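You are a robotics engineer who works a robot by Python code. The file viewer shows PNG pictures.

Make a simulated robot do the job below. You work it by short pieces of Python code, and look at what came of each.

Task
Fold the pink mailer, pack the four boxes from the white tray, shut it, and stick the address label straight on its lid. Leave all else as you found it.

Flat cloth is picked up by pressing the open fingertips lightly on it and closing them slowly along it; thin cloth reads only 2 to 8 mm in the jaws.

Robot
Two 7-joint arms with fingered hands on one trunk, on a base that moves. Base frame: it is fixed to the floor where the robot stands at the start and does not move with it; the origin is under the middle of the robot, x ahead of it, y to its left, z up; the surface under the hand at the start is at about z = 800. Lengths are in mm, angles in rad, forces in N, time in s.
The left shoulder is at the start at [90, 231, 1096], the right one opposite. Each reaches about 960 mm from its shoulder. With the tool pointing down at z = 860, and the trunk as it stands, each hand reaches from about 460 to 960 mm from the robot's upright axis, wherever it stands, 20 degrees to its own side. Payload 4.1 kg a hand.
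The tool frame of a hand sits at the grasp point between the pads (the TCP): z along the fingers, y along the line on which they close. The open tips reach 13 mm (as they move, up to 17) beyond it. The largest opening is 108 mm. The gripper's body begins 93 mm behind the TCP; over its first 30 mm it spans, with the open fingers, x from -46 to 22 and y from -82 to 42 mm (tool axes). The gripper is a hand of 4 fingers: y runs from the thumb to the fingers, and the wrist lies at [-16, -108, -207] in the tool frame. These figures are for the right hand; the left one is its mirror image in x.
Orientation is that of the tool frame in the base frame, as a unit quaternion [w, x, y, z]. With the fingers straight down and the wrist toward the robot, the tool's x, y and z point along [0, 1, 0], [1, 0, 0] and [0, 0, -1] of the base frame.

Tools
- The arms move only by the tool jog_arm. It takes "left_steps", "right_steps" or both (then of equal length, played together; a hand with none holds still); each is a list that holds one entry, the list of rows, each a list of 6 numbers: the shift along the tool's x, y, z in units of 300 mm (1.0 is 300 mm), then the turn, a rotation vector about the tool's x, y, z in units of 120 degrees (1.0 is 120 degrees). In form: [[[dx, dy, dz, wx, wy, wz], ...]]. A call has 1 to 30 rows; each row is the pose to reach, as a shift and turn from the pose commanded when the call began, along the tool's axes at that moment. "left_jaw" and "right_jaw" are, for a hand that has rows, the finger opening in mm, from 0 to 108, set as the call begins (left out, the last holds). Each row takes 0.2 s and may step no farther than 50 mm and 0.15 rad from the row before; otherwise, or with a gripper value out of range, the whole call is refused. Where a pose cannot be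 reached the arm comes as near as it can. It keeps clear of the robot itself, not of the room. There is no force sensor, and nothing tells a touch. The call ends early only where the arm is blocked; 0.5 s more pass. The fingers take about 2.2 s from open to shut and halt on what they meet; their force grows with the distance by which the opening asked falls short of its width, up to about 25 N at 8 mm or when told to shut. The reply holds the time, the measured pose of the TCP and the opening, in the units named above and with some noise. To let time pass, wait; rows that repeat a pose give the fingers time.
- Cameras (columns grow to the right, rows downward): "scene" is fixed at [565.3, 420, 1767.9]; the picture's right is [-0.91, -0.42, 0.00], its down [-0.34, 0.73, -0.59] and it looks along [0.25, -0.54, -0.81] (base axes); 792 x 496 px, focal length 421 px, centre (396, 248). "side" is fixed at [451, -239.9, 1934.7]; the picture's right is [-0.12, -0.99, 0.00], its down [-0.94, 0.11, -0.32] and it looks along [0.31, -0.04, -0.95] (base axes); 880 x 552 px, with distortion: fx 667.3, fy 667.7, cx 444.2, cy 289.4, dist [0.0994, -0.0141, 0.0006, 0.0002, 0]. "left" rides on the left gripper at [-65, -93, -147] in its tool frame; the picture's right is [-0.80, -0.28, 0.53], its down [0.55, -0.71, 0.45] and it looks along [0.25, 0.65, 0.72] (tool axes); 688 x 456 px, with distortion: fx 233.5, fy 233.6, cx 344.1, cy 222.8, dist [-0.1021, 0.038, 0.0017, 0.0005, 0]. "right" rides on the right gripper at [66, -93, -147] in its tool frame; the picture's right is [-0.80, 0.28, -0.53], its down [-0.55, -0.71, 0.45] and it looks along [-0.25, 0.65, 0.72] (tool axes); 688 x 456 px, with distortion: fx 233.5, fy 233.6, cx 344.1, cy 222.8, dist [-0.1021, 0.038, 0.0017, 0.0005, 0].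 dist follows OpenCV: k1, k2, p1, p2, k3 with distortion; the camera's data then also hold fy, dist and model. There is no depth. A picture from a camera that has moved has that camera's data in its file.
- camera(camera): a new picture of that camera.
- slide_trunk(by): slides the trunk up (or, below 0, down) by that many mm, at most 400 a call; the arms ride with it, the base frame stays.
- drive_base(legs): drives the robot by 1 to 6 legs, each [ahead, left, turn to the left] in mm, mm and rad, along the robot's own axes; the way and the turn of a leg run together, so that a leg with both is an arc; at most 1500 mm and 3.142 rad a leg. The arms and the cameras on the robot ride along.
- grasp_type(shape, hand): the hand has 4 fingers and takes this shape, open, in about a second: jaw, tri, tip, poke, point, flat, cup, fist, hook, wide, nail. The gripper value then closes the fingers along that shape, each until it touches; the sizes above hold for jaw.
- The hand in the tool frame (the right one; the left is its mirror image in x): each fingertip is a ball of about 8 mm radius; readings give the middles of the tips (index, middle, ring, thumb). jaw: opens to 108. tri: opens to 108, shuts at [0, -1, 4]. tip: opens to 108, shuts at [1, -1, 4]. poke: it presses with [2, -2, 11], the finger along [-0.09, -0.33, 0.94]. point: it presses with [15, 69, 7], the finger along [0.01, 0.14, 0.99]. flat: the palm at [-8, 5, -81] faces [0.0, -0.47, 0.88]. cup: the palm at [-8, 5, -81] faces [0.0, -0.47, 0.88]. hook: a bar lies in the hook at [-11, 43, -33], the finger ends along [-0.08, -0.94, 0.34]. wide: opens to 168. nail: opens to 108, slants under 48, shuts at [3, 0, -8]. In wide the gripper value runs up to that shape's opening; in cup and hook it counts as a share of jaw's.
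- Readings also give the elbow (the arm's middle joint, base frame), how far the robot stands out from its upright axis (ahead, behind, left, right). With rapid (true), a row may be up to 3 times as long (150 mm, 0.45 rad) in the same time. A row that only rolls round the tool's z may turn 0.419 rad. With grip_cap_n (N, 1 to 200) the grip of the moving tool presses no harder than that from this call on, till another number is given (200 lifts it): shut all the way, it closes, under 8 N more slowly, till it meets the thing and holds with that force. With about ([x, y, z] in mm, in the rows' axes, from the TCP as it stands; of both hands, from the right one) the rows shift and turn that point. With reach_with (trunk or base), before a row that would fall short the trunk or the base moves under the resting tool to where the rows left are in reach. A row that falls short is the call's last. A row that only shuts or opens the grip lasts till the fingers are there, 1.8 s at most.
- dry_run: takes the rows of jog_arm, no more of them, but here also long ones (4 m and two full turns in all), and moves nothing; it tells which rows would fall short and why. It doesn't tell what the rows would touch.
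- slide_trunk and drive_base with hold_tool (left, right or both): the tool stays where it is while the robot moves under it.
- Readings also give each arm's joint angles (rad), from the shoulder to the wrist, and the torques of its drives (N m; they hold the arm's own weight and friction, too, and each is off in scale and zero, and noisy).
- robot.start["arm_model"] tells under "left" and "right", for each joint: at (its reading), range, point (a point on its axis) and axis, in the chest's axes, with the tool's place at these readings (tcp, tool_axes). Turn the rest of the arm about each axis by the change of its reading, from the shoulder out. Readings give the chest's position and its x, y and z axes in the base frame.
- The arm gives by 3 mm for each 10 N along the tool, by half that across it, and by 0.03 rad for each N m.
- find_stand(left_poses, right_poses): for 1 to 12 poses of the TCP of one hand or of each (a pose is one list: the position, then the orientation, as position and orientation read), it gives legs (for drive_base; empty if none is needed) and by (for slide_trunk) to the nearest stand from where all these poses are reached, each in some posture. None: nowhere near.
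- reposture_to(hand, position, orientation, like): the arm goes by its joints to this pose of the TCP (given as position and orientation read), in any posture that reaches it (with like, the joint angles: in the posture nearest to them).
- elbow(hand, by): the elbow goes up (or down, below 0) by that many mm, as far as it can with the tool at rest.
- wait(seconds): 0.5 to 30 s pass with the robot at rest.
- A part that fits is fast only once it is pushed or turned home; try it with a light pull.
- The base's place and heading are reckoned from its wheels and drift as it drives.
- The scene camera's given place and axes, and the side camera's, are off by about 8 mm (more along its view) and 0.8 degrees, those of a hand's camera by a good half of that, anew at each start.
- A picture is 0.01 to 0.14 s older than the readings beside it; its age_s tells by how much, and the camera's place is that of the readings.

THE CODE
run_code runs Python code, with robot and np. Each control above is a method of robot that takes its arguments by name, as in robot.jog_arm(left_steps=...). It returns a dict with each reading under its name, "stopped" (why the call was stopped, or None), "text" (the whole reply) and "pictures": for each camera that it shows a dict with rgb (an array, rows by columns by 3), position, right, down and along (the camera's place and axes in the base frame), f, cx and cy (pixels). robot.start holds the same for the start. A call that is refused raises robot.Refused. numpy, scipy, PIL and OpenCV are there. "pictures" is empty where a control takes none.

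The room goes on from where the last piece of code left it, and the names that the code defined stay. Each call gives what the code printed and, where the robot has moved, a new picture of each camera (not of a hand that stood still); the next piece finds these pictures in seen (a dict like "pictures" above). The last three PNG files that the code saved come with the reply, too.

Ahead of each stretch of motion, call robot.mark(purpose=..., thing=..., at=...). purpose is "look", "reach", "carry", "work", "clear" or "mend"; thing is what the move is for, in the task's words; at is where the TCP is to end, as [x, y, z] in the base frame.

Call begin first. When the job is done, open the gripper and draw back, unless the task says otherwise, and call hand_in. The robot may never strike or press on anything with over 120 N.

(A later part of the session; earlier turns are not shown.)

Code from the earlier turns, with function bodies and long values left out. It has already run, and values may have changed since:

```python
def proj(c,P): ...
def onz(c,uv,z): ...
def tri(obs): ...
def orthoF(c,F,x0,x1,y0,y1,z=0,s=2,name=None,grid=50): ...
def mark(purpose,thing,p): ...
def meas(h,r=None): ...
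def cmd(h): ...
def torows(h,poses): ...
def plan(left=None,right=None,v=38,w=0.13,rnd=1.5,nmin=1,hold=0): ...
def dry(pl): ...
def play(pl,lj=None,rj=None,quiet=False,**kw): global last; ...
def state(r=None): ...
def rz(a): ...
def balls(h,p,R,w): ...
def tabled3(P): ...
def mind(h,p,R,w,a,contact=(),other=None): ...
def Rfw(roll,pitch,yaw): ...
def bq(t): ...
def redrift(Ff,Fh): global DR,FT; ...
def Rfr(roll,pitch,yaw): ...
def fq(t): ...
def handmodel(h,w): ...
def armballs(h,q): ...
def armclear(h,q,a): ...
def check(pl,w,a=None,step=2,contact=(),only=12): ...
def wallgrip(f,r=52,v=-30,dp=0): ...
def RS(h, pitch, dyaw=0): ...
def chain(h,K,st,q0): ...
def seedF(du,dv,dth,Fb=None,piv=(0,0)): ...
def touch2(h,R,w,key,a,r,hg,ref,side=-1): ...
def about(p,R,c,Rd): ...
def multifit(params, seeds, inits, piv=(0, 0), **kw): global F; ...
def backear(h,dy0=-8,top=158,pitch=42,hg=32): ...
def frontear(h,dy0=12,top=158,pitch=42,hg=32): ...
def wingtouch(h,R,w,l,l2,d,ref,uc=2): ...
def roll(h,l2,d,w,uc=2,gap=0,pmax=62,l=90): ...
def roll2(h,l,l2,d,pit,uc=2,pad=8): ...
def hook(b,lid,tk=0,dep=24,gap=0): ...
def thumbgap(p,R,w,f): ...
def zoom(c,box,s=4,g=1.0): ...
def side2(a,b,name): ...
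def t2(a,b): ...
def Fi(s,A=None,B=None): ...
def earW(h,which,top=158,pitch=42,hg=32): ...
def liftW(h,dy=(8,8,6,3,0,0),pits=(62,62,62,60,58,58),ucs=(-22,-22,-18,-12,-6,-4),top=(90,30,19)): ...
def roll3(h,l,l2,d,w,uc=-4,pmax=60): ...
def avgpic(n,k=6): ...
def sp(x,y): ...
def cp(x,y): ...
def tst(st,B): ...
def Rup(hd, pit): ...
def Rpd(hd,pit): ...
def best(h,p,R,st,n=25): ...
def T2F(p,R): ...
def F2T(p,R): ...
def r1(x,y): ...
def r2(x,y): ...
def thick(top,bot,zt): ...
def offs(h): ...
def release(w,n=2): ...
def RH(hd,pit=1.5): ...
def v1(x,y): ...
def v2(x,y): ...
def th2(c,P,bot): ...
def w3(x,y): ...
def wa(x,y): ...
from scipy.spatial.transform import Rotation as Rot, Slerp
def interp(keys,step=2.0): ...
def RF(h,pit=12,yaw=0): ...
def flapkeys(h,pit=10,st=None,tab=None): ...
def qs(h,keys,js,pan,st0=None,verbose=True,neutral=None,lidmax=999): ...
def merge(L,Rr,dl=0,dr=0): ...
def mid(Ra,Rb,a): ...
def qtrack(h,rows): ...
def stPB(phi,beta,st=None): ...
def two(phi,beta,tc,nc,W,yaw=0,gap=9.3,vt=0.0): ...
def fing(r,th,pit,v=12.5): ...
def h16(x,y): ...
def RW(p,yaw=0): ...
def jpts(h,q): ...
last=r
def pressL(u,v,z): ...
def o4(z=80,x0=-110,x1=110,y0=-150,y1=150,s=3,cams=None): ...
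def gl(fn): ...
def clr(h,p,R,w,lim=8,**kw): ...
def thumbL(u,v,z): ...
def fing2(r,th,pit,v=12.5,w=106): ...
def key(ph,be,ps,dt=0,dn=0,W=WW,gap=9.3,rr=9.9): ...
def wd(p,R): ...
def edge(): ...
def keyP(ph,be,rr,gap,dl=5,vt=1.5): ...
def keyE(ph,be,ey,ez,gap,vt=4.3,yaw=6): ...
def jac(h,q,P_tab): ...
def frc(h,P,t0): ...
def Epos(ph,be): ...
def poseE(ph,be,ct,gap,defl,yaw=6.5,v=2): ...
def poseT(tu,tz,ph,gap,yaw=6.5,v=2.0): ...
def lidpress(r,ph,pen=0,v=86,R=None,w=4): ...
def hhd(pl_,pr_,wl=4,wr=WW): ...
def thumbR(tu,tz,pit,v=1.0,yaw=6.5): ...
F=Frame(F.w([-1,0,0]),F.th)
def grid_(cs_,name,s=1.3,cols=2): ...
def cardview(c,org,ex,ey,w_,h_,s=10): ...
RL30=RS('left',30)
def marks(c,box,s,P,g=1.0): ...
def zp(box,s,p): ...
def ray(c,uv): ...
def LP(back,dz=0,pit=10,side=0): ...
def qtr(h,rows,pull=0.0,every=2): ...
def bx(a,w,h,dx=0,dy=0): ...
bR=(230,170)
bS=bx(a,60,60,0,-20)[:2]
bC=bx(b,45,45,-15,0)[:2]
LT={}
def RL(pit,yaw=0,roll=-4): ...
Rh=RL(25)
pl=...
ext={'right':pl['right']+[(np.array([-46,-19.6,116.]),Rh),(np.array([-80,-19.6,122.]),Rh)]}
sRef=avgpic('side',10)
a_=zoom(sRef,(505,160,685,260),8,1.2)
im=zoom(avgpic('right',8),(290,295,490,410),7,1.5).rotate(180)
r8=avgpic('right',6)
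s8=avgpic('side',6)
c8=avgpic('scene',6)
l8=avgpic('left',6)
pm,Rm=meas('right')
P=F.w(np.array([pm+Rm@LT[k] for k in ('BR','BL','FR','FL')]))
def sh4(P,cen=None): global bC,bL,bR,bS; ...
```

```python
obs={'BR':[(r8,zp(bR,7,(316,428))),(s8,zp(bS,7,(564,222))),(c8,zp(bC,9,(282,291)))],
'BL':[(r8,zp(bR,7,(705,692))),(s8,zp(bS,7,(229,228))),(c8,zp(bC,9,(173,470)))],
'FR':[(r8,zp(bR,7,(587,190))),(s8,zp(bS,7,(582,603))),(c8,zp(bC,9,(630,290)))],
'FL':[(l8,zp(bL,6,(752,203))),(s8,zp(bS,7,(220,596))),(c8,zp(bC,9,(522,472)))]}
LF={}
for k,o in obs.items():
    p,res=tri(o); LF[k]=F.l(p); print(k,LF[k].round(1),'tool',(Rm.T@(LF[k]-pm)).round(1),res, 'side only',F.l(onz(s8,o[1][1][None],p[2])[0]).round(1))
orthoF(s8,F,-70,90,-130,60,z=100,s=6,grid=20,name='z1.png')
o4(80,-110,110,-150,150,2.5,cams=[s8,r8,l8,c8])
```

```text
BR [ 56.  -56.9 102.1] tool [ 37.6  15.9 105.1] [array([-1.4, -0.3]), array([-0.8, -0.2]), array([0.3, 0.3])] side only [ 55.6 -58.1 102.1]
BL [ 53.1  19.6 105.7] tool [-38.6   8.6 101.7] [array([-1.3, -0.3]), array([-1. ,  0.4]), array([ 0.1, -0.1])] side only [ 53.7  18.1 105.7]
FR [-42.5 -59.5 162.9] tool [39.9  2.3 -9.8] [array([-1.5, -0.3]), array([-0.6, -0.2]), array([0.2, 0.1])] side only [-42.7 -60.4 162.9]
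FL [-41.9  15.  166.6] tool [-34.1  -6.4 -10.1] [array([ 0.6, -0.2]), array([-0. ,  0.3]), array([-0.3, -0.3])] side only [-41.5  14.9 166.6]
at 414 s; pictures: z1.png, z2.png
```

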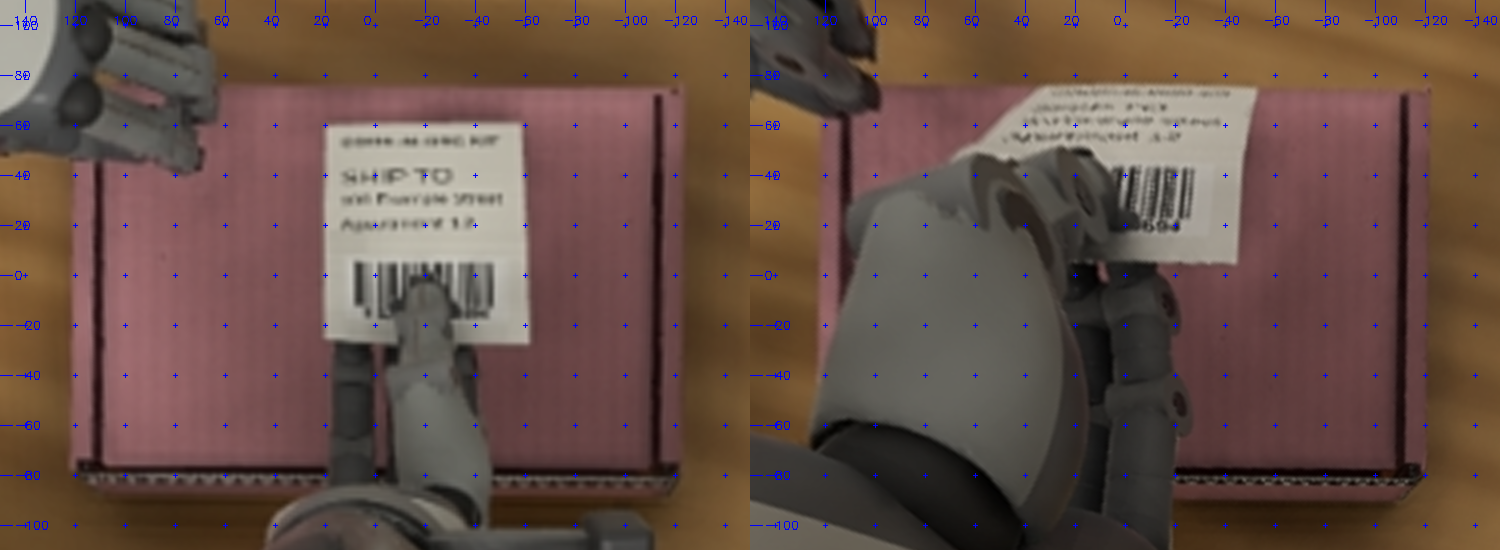

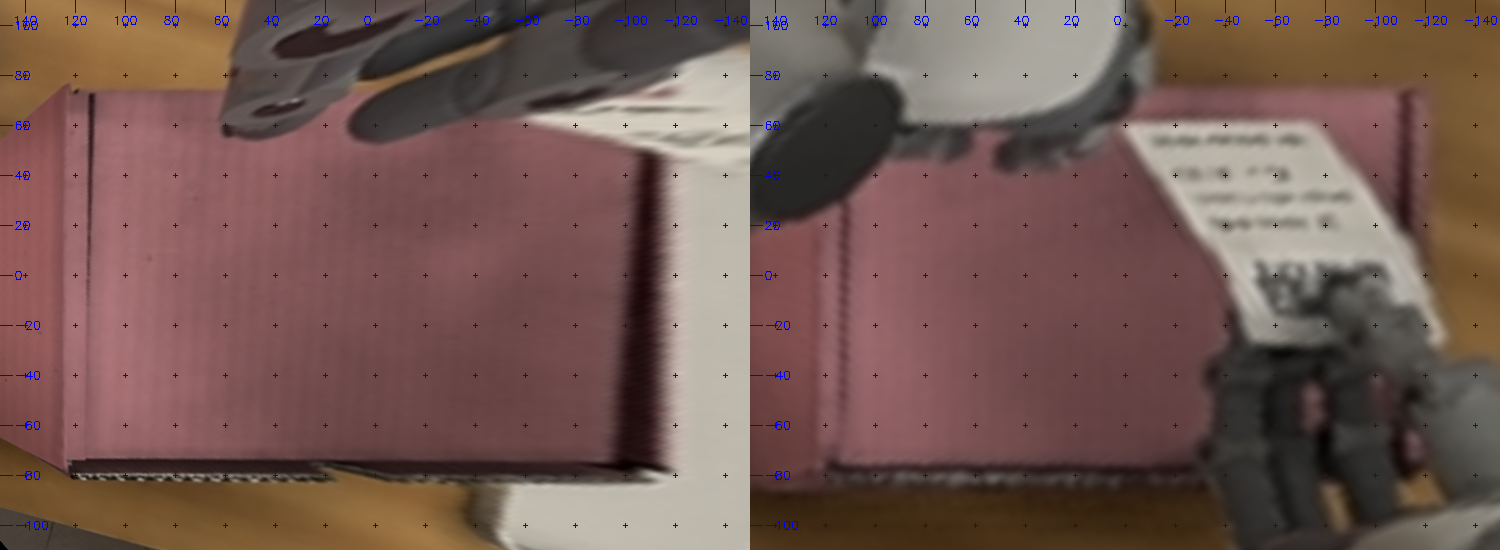

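```python
Rh2=Rot.from_euler('x',-2.76,degrees=True).as_matrix()@Rh
pc,_=cmd('right'); dlt=pm-pc
near=np.array([-42.1,-22.75,164.75])-pm; far=np.array([54.65,-20.0,103.9])-pm
Rr_=Rot.from_euler('x',-2.76,degrees=True).as_matrix(); near2=Rr_@near; far2=Rr_@far; print(near2,far2,dlt)
p1=np.array([57,-20.8,86])-far2; p1[1]=-20.8-(near2[1]+far2[1])/2; print(p1)
mark('carry','address label',p1)
r=play(plan(right=[(p1-dlt*[1,1,0],Rh2,7)]),quiet=True); state()
r8=avgpic('right',6); s8=avgpic('side',6); c8=avgpic('scene',6); l8=avgpic('left',6)
pm0,Rm0=pm,Rm; LT={k:Rm0.T@(LF[k]-pm0) for k in LF}
pm,Rm=meas('right'); P=F.w(np.array([pm+Rm@LT[k] for k in ('BR','BL','FR','FL')])); print(F.l(P).round(1))
sh4(P)
```

```text
[-8.   -3.07  6.41] [ 88.75  -3.25 -54.51] [-0.1   0.22  1.5 ]
[-31.75 -17.64 140.51]
left at [ 44.59  85.   124.6 ] off [-0.41  0.   -0.4 ] rot [ 0.18 -0.15 -0.29] w 3.9 
   q [ 0.22  0.42 -0.37  1.96  1.28 -1.06 -0.78] tq [12.96  3.7   4.8   9.75  0.2   0.7   0.24] 
   tips [[-7.9, 10.0, 5.0], [9.7, 10.4, 5.5], [27.2, 10.6, -0.5], [-1.1, -10.6, 2.7]]
right at [-31.12 -16.97 139.2 ] off [ 0.53  0.89 -1.31] rot [-0.15  0.15 -0.02] w 0.0 
   q [ 1.39  0.61 -2.15  2.33  0.37 -1.33 -1.05] tq [18.49  4.25  6.32  5.05 -1.04 -0.26 -0.11] 
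   tips [[7.8, 4.0, 2.7], [-10.2, 2.4, 4.5], [-27.5, -0.2, 1.0], [1.5, -9.0, 3.0]]
[[ 58.7 -57.3  84.3]
 [ 55.7  19.3  84. ]
 [-39.4 -56.8 145.7]
 [-38.9  17.7 145.5]]
at 415 s; pictures: scene, right, side, z1.png, z2.png, z3.png
```

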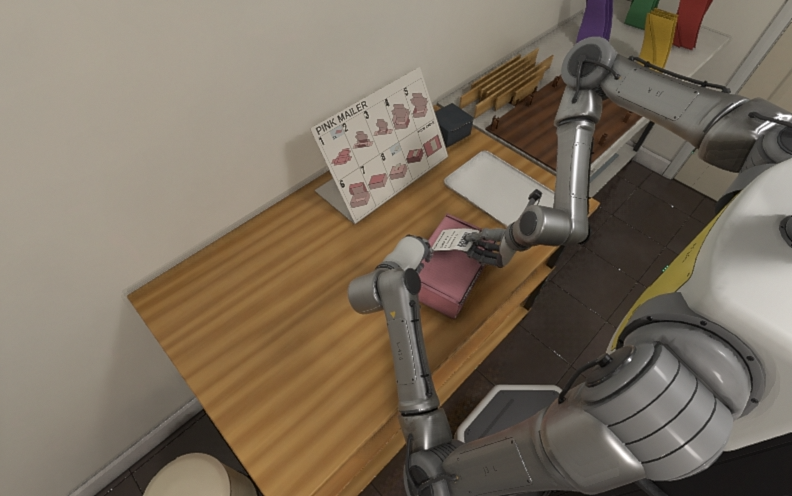

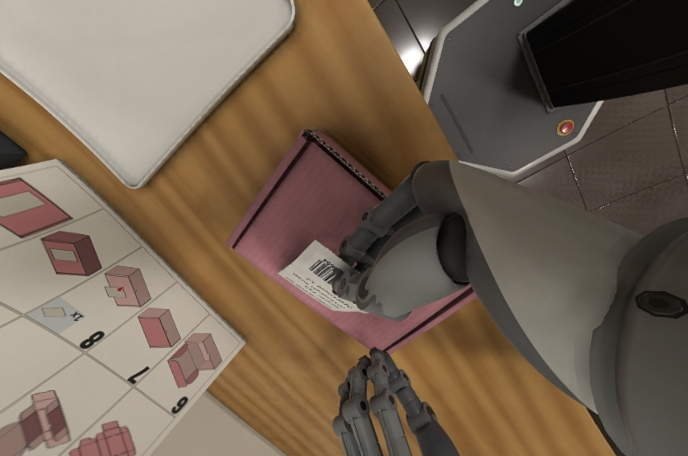

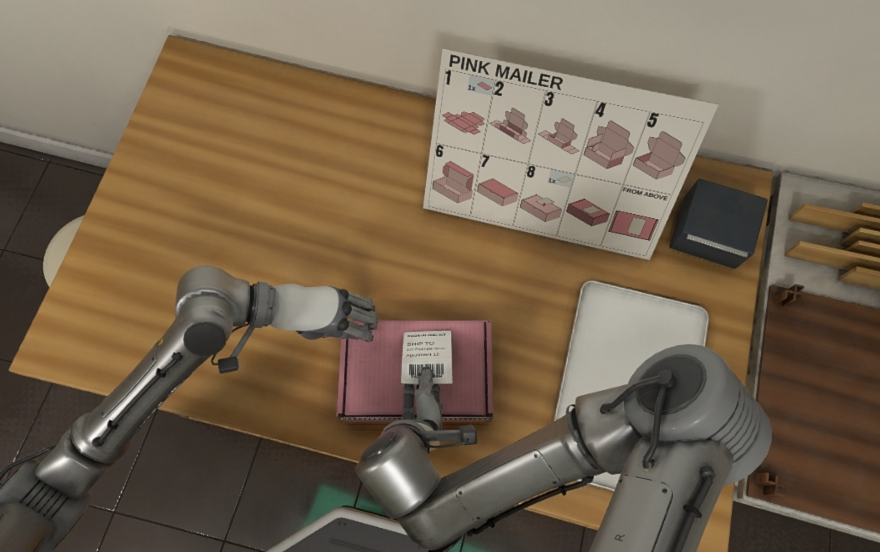

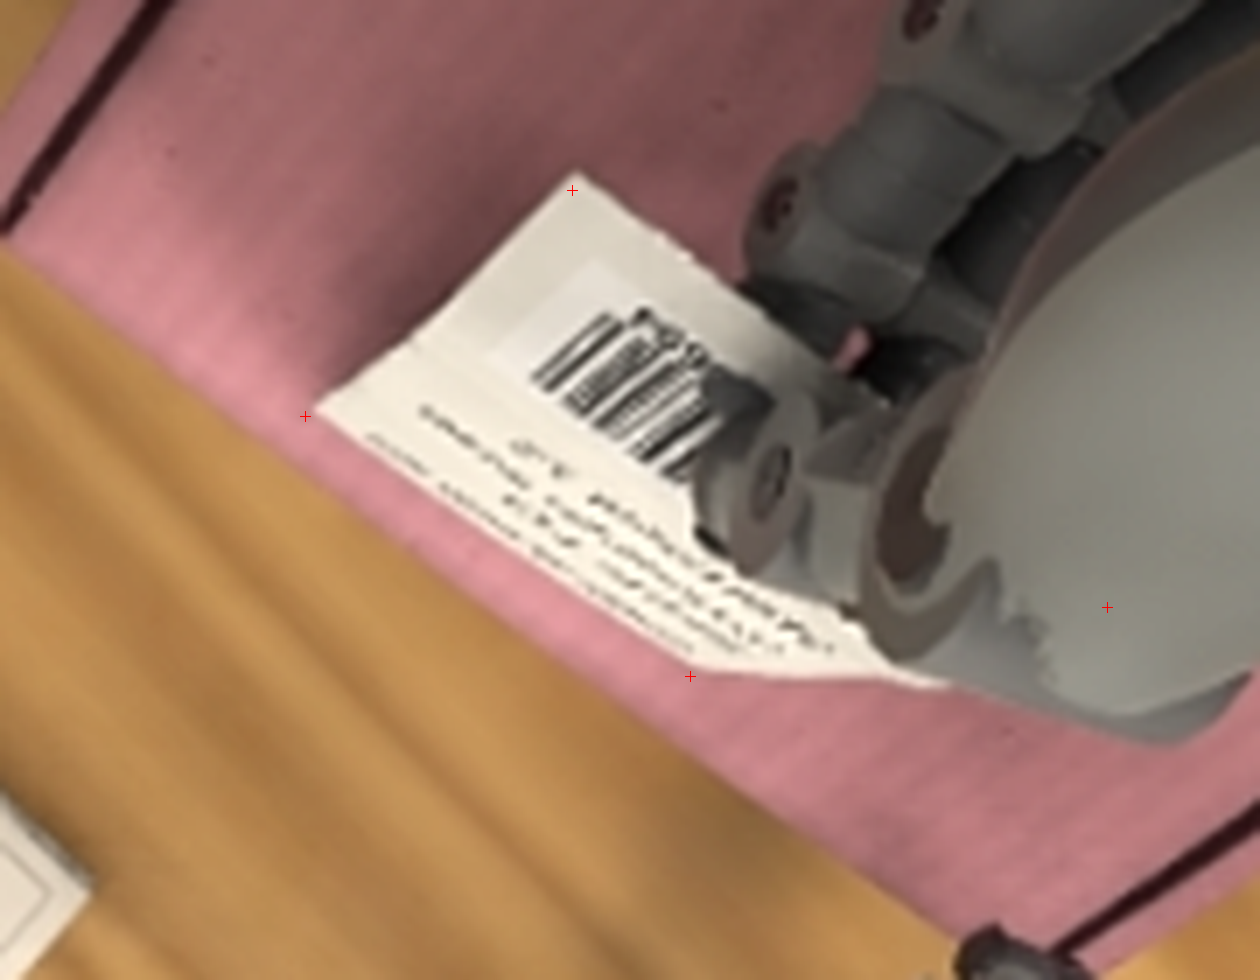

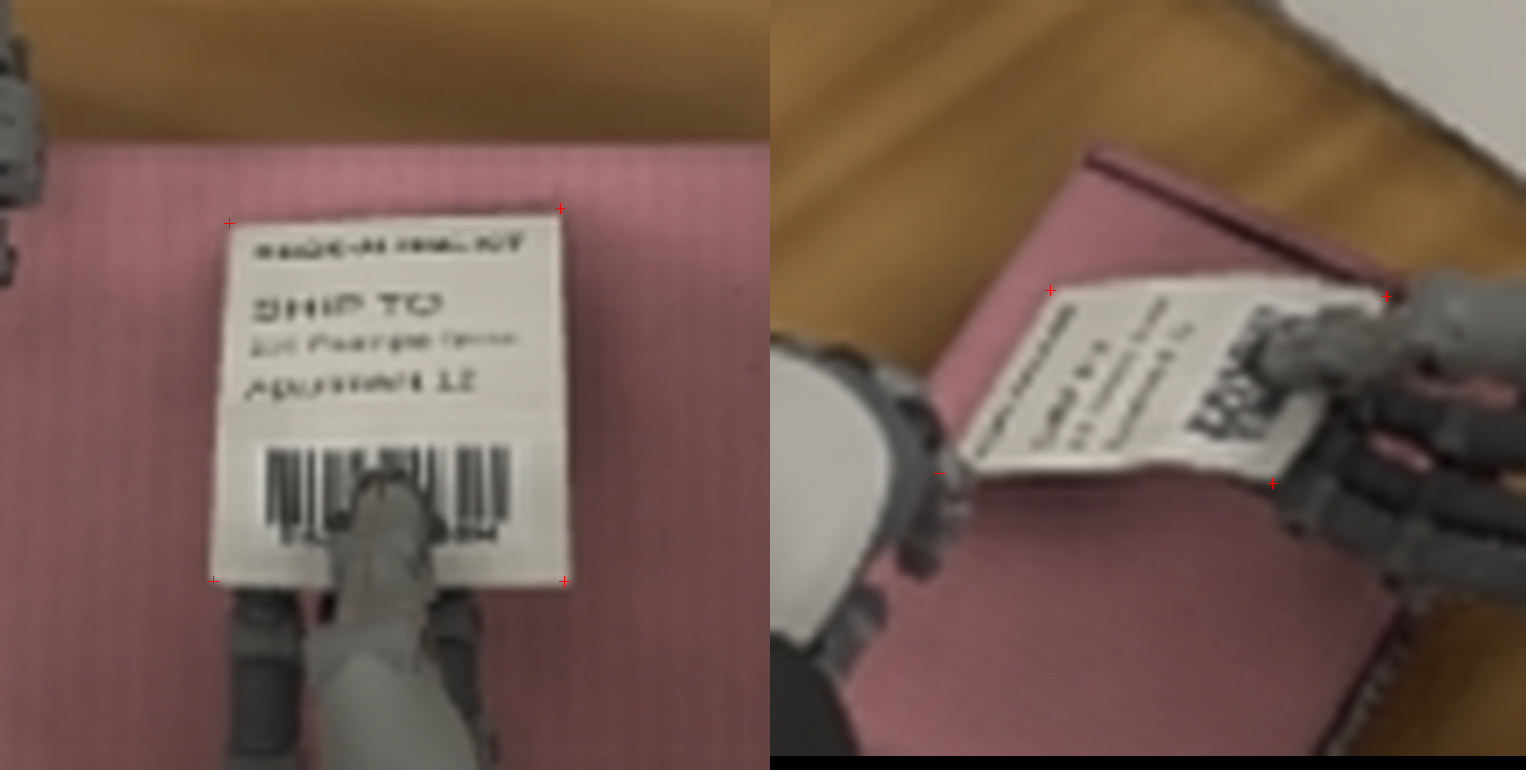

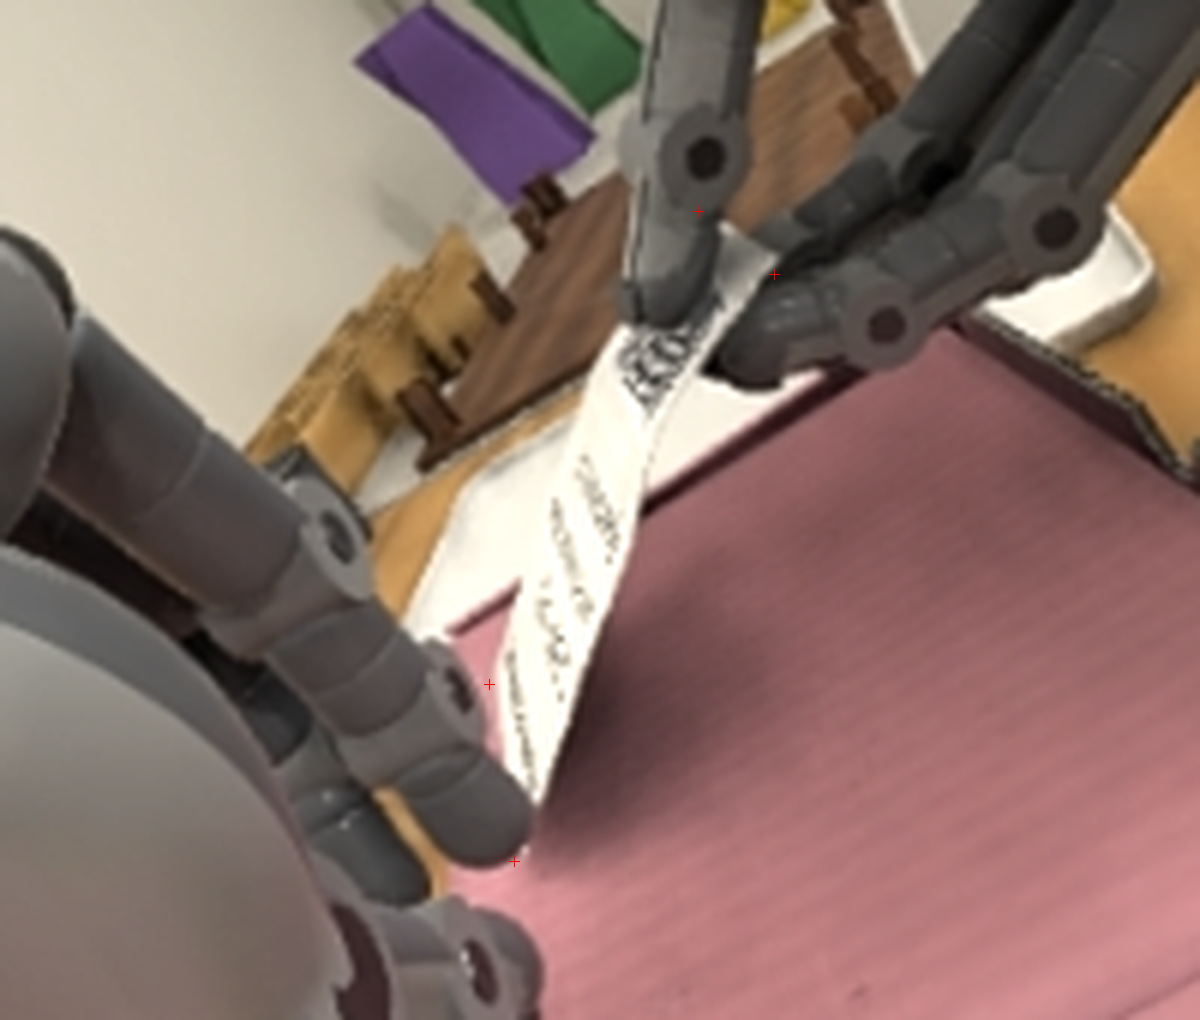

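```python
obs={'BR':[(s8,zp(bS,7,(561,213))),(r8,zp(bR,7,(312,408))),(c8,zp(bC,9,(280,290))),(l8,zp(bL,6,(498,648)))],
'BL':[(s8,zp(bS,7,(230,224))),(r8,zp(bR,7,(692,669))),(l8,zp(bL,6,(524,856)))],
'FR':[(s8,zp(bS,7,(571,586))),(r8,zp(bR,7,(577,170))),(c8,zp(bC,9,(622,290)))],
'FL':[(s8,zp(bS,7,(209,583))),(l8,zp(bL,6,(777,256))),(c8,zp(bC,9,(505,481)))]}
for k,o in obs.items():
    p,res=tri(o); LF[k]=F.l(p); print(k,LF[k].round(1),res,'side only',F.l(onz(s8,o[0][1][None],p[2])[0]).round(1))
    for j in range(1,len(o)): print('    pair',j,F.l(tri([o[0],o[j]])[0]).round(1))
print(F.l(s8['position']).round(0),F.l(l8['position']).round(0),F.l(r8['position']).round(0))
o4(83,20,90,-80,40,8,cams=[s8,r8,l8,c8])
```

```text
BR [ 55.  -57.1  88.5] [array([-0.2,  0.8]), array([-0.6,  1.4]), array([ 1.4, -0.3]), array([-1. ,  2.4])] side only [ 56.4 -57.5  88.5]
    pair 1 [ 57.8 -57.4  82.9]
    pair 2 [ 58.2 -57.5  84. ]
    pair 3 [ 53.7 -57.7  90.8]
BL [54.6 18.9 83.6] [array([0.1, 0.5]), array([0.1, 0. ]), array([-0.7,  0.3])] side only [55.5 19.1 83.6]
    pair 1 [55.8 19.3 82.4]
    pair 2 [54.6 19.  83.7]
FR [-40.8 -58.2 146.5] [array([-0. ,  0.2]), array([-1.5,  0.8]), array([0.2, 0.3])] side only [-40.6 -58.3 146.5]
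    pair 1 [-40.1 -57.9 143.3]
    pair 2 [-40.4 -58.3 147.3]
FL [-40.1  18.5 147.9] [array([-0.1,  0.2]), array([-0.6,  0.3]), array([0.1, 0. ])] side only [-39.7  18.4 147.9]
    pair 1 [-40.1  18.5 147.9]
    pair 2 [-39.8  18.4 147.8]
[-220.  -46. 1133.] [-21. 237. 205.] [-122.  -74.  289.]
at 415 s; pictures: z1.png, z2.png
```

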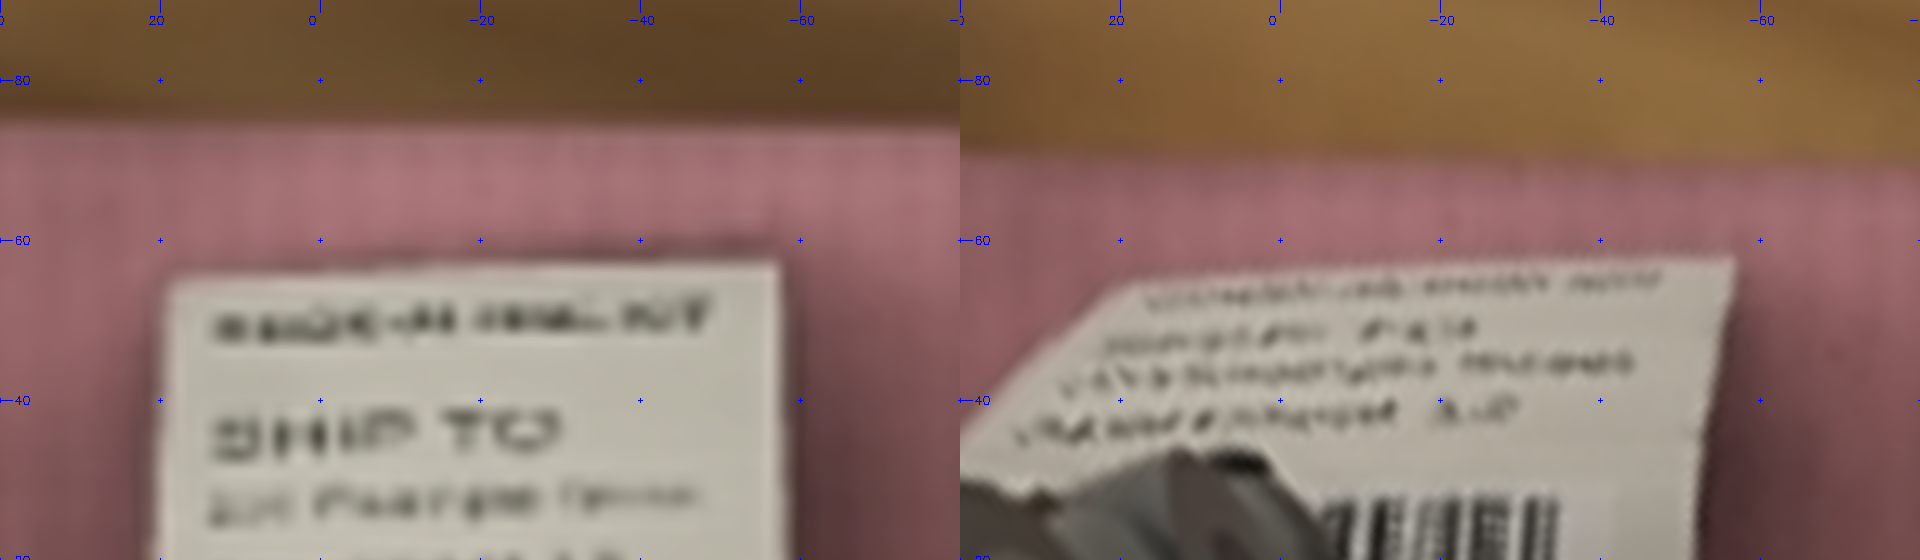

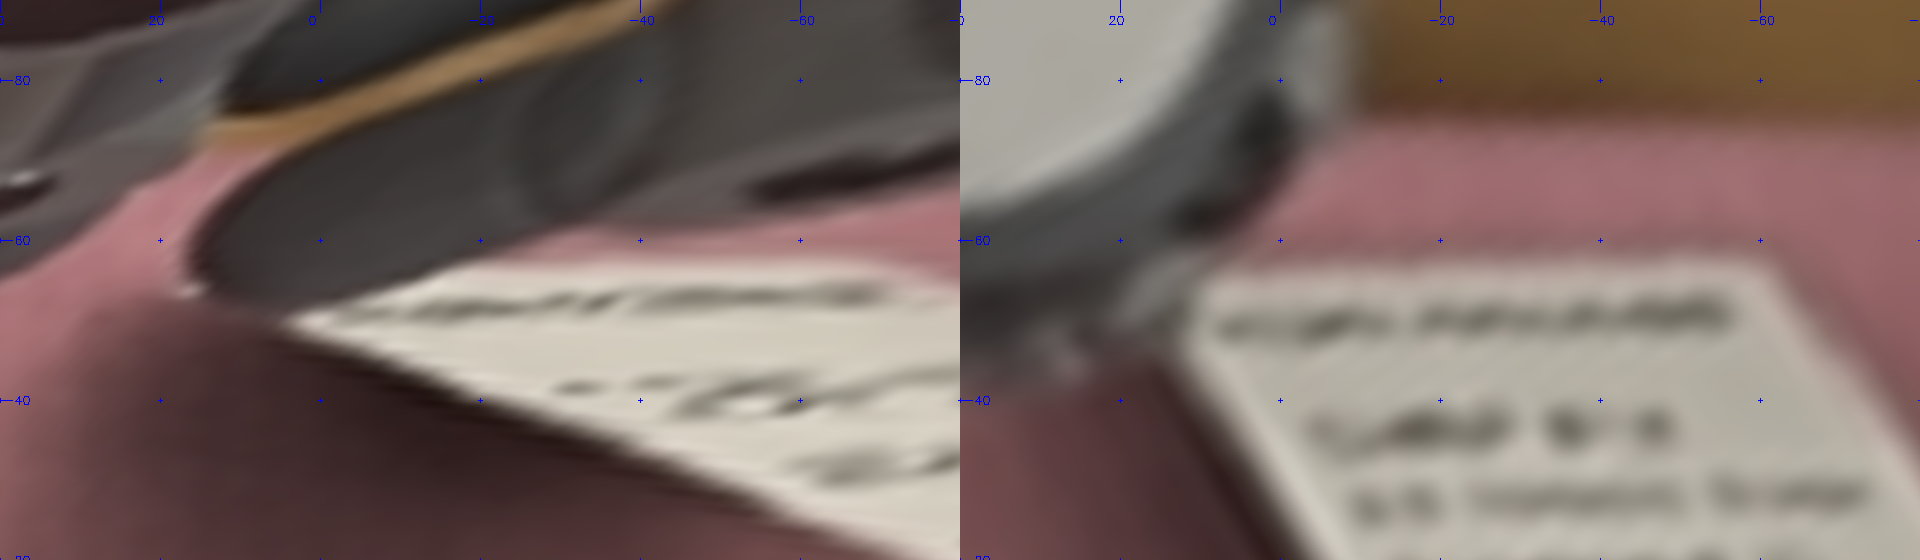

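```python
Rh3=rz(-0.7)@Rh2
pc,_=cmd('right'); print(pc,meas('right')[0])
Rh4=Rot.from_euler('y',3,degrees=True).as_matrix()@Rh3
wR=[((-31.5,-17.7,136.5),Rh3,3),((-36.3,-17.7,127),mid(Rh3,Rh4,0.5),5),((-40.6,-17.7,117),Rh4,5)]
for w in(0,12,16): print(w,clr('right',(-40,-17,115.7),Rh4,w,lim=12),clr('right',(-70,-17,118),Rh4,w,lim=12))
pR=plan(right=wR)['right']; pL=plan(left=[((44,10,126),RL30,22),((43,-28,114),RL30,14)])['left']
pl=merge(pL,pR)
print(len(pL),len(pR),hhd(pl['left'][-1],pl['right'][-1],4,12),hhd((np.array([43,-28,94.]),RL30),pl['right'][-1],4,12))
B,rad,nm=balls('left',np.array([43,-28,98.7]),RL30,4)
for b,r_,n in zip(B,rad,nm):
    if b[2]-r_<100: print(n,b.round(1),r_)
check(pl,{'left':4,'right':0},only=5)
q=robot.dry_run(left_steps=[torows('left',pl['left'])],right_steps=[torows('right',pl['right'])]); print(q['text'])
```

```text
[-31.65 -17.86 140.51] [-31.12 -16.97 139.2 ]
0 ['mid2-f 11i', 'mid2-lid 11o', 'mid2-tuck 11o'] []
12 ['mid2-f 8i', 'mid2-lid 7o', 'mid2-tuck 7o'] []
16 ['mid2-f 6i', 'mid2-lid 5o', 'mid2-tuck 6o'] ['mid3-f 11i']
8 8 (50.6, 'idx3', 'thT') (48.8, 'idx2', 'thT')
idx3 [ 34.  -39.3 105.5] 8.0
idxT [ 34.  -38.7 100.2] 8.0
mid3 [ 53.  -40.4 107. ] 8.0
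midT [ 53.  -38.7 100.2] 8.0
ringT [ 71.  -36.7 103.7] 8.0
th3 [ 42.8  -5.7 103.4] 9.5
th3 [ 42.5 -13.6  96.6] 9.0
thT [ 42.3 -20.4  90.9] 11.0
every row is in reach
left fingertips at the last pose, as now bent (base frame): [[717.0, -250.0, 914.0], [735.0, -252.0, 914.0], [752.0, -252.0, 919.0], [726.0, -232.0, 905.0]]
right fingertips at the last pose, as now bent (base frame): [[645.0, -229.0, 913.0], [648.0, -212.0, 913.0], [648.0, -194.0, 914.0], [652.0, -222.0, 924.0]]
at 415 s; pictures: scene, side
```

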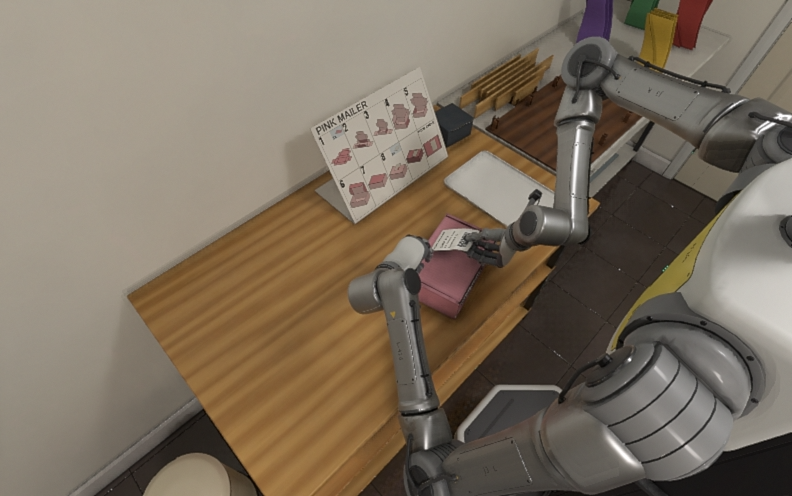

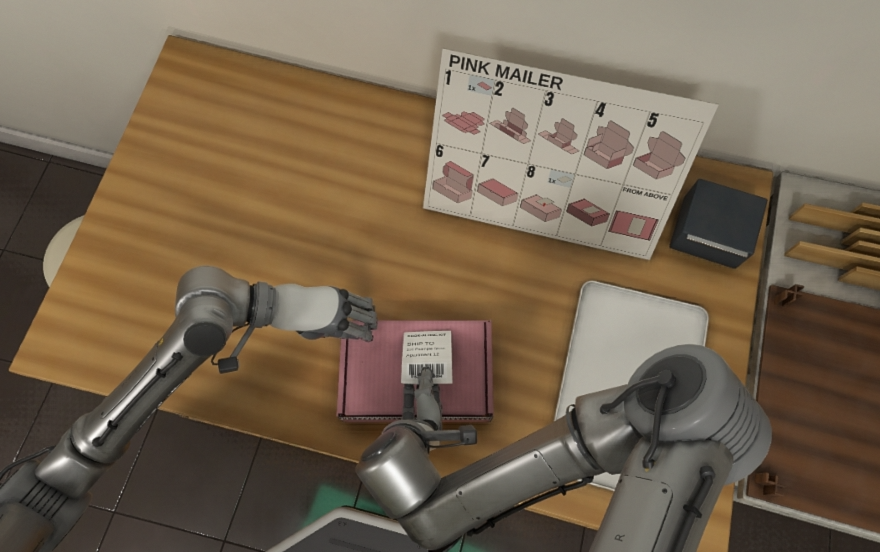

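```python
mark('carry','address label',wR[-1][0])
r=play({'right':pR},quiet=True); state()
r8=avgpic('right',6); s8=avgpic('side',6); c8=avgpic('scene',6); l8=avgpic('left',6)
o4(81,-90,90,-130,90,4,cams=[s8,r8,l8,c8])
zoom(l8,bx(proj(l8,F.w([0,-20,100])),100,85),6,1.3).save('z3.png')
```

```text
left at [ 44.5  84.9 124.6] off [-0.5 -0.1 -0.4] rot [ 0.18 -0.15 -0.29] w 3.9 
   q [ 0.22  0.42 -0.37  1.96  1.28 -1.06 -0.78] tq [12.95  3.73  4.5   9.75  0.16  0.66  0.28] 
   tips [[-7.9, 10.0, 5.0], [9.7, 10.4, 5.5], [27.2, 10.6, -0.5], [-1.1, -10.6, 2.7]]
right at [-39.97 -16.84 117.3 ] off [0.63 0.86 0.3 ] rot [ 0.24 -0.08  0.11] w 0.0 
   q [ 1.36  0.59 -2.15  2.3   0.39 -1.3  -1.06] tq [17.76  4.61  6.72  5.08 -1.06 -0.12 -0.08] 
   tips [[7.8, 4.0, 2.7], [-10.2, 2.4, 4.5], [-27.5, -0.2, 1.0], [1.5, -9.0, 3.0]]
at 417 s; pictures: scene, right, side, z1.png, z2.png, z3.png
```

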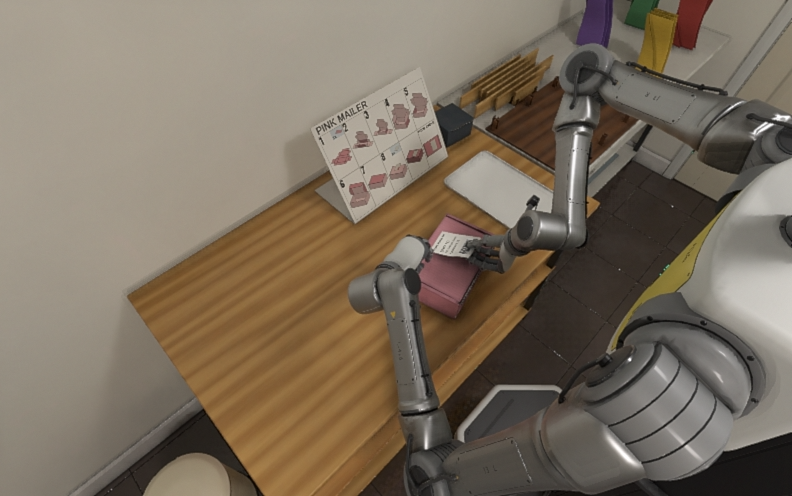

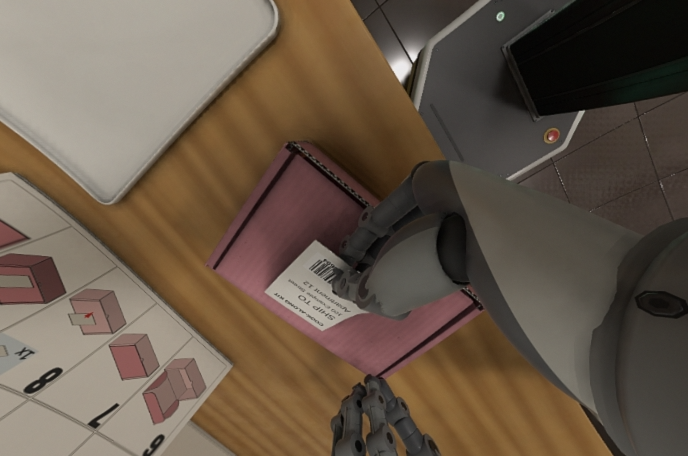

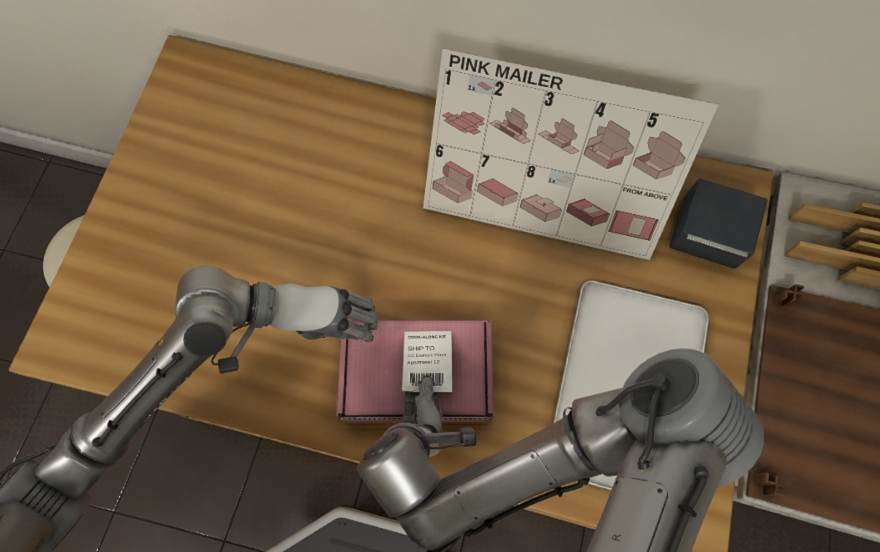

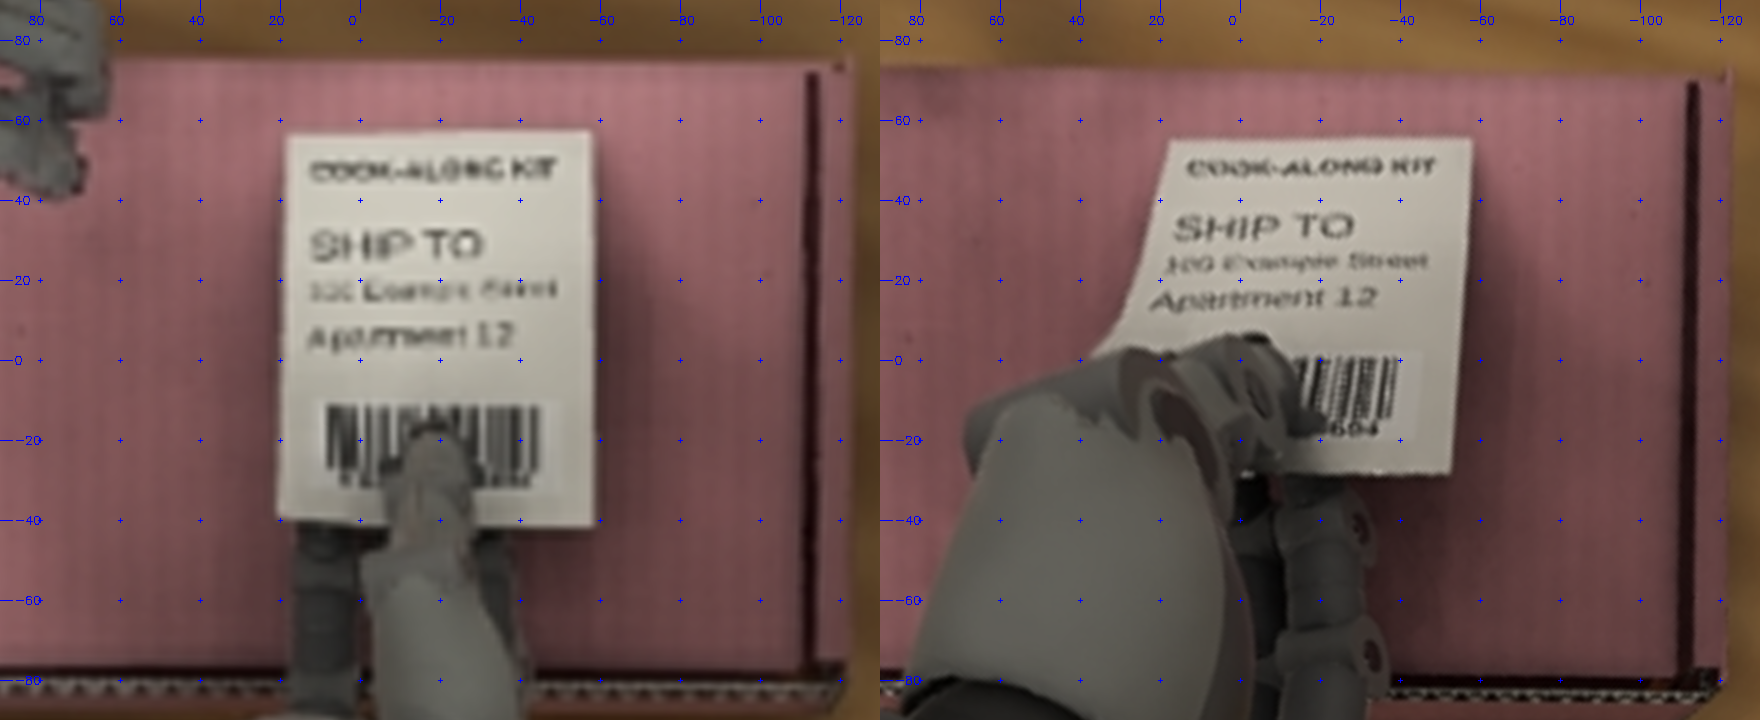

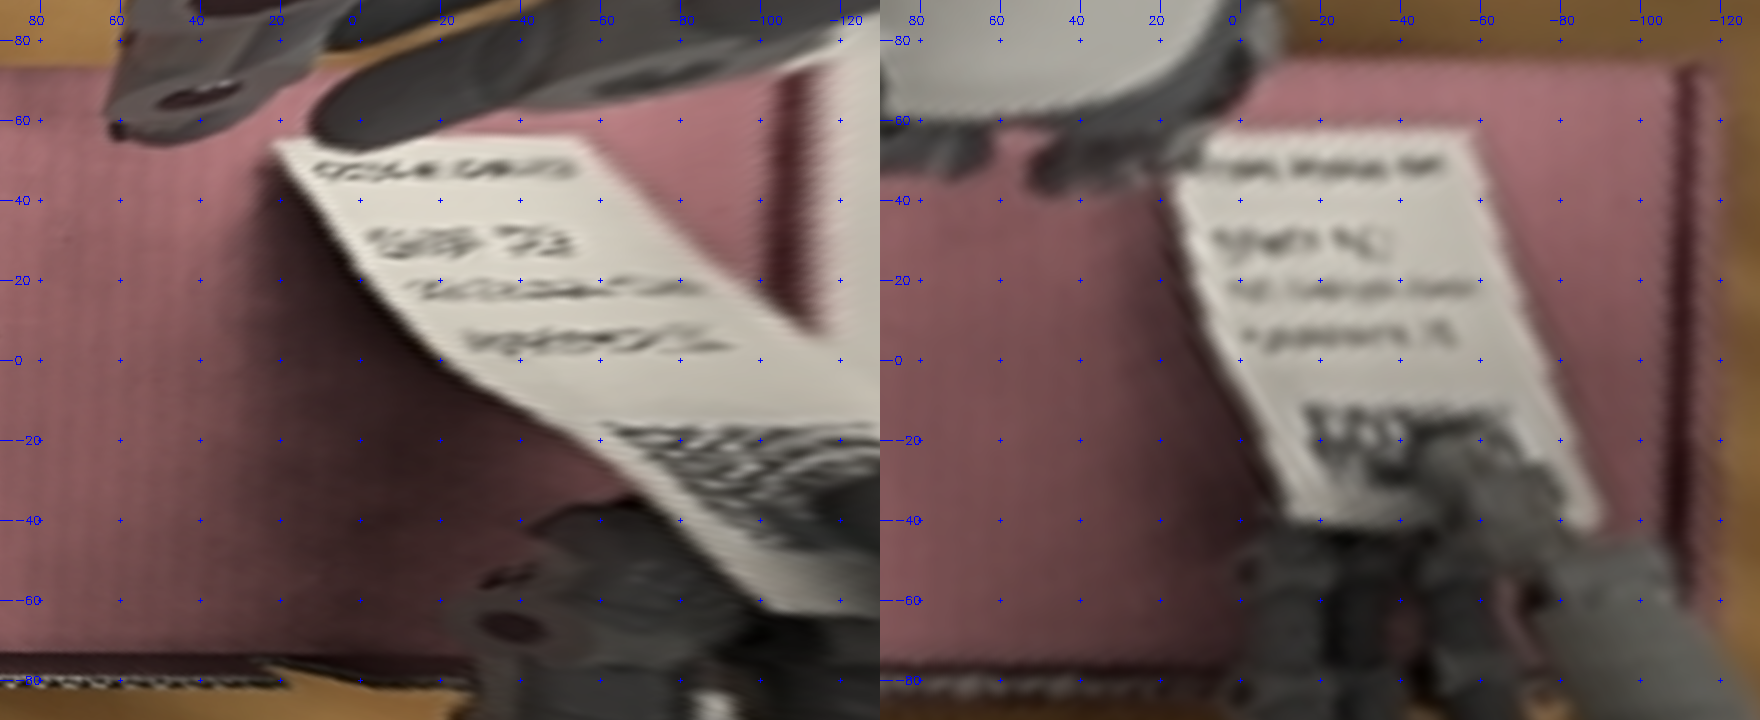

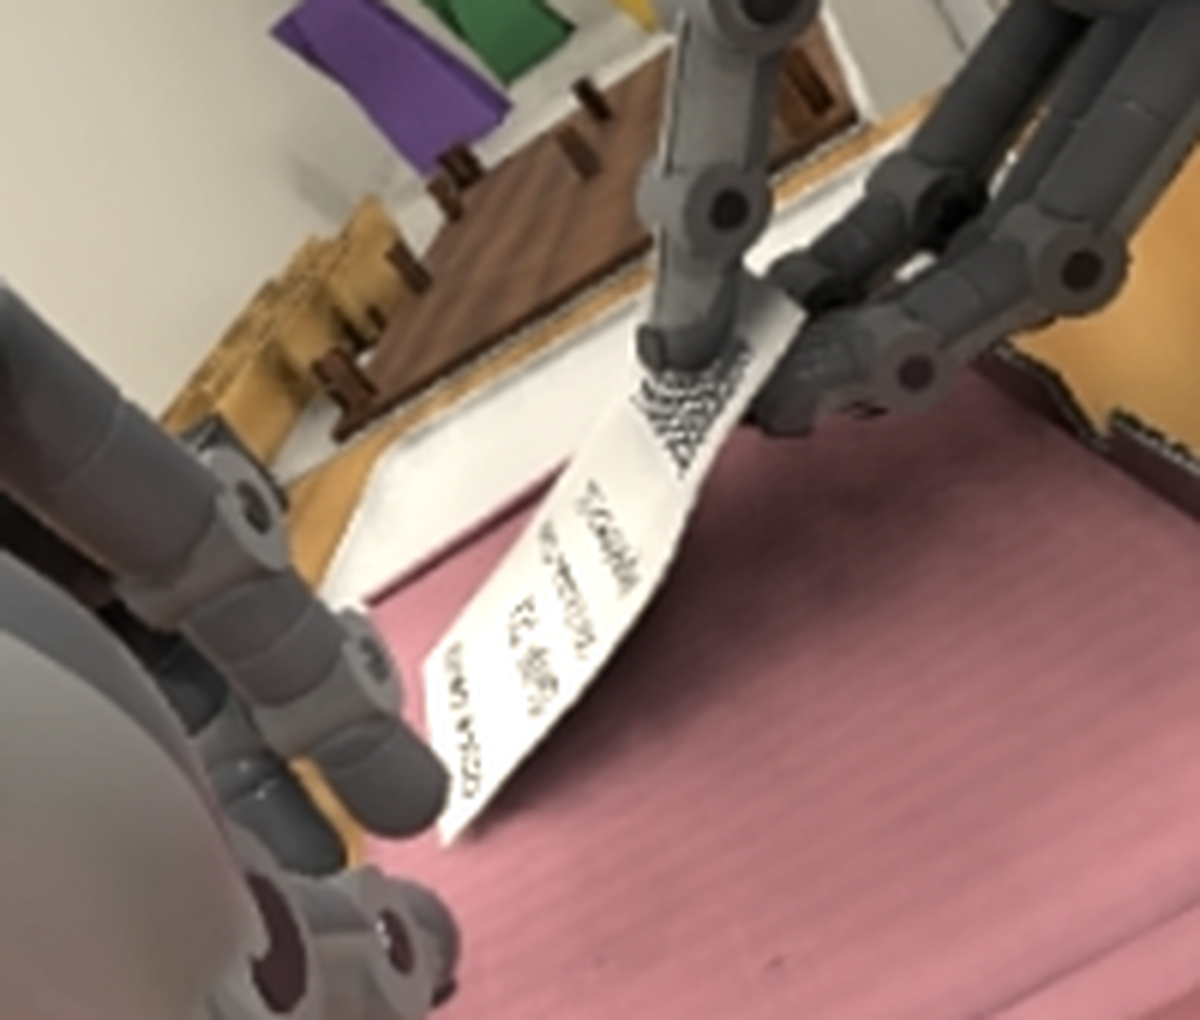

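```python
tqL=np.array(last['left_joint torques'])
mark('work','address label',(45,-28,94.5))
pl=plan(left=[((45,5,125),RL30,24),((45,-28,112),RL30,15),((45,-28,94.5),RL30,6)])
r=play(pl,quiet=True); state(); frc('left',meas('left')[0]+[0,8,-18],tqL)
r8=avgpic('right',6); s8=avgpic('side',6); c8=avgpic('scene',6); l8=avgpic('left',6)
o4(81,-90,90,-130,90,4,cams=[s8,r8,l8,c8])
zoom(l8,bx(proj(l8,F.w([0,-20,100])),120,95),5,1.3).save('z3.png')
```

```text
left at [ 45.3  -27.76  96.2 ] off [0.3  0.24 1.7 ] rot [ 0.18 -0.04 -0.32] w 3.0 
   q [ 0.34  0.23 -0.51  1.76  1.11 -0.97 -0.75] tq [12.89  0.05  2.56  8.08 -0.49  0.02  0.19] 
   tips [[-7.9, 10.0, 5.0], [9.7, 10.4, 5.5], [27.2, 10.6, -0.5], [-1.1, -5.7, 2.3]]
right at [-39.2  -16.56 116.2 ] off [ 1.4   1.14 -0.8 ] rot [ 0.24 -0.08  0.11] w 0.0 
   q [ 1.37  0.59 -2.15  2.3   0.4  -1.3  -1.06] tq [18.45  3.33  6.85  5.99 -1.25 -0.11 -0.11] 
   tips [[7.8, 4.0, 2.7], [-10.2, 2.4, 4.5], [-27.5, -0.2, 1.0], [1.5, -9.0, 3.0]]
left force on the thing [ 1.1 -5.9 -6.3] res [ 1.2  -2.34 -0.01  0.3  -0.66 -0.62  0.02]
at 420 s; pictures: scene, left, side, z1.png, z2.png, z3.png
```

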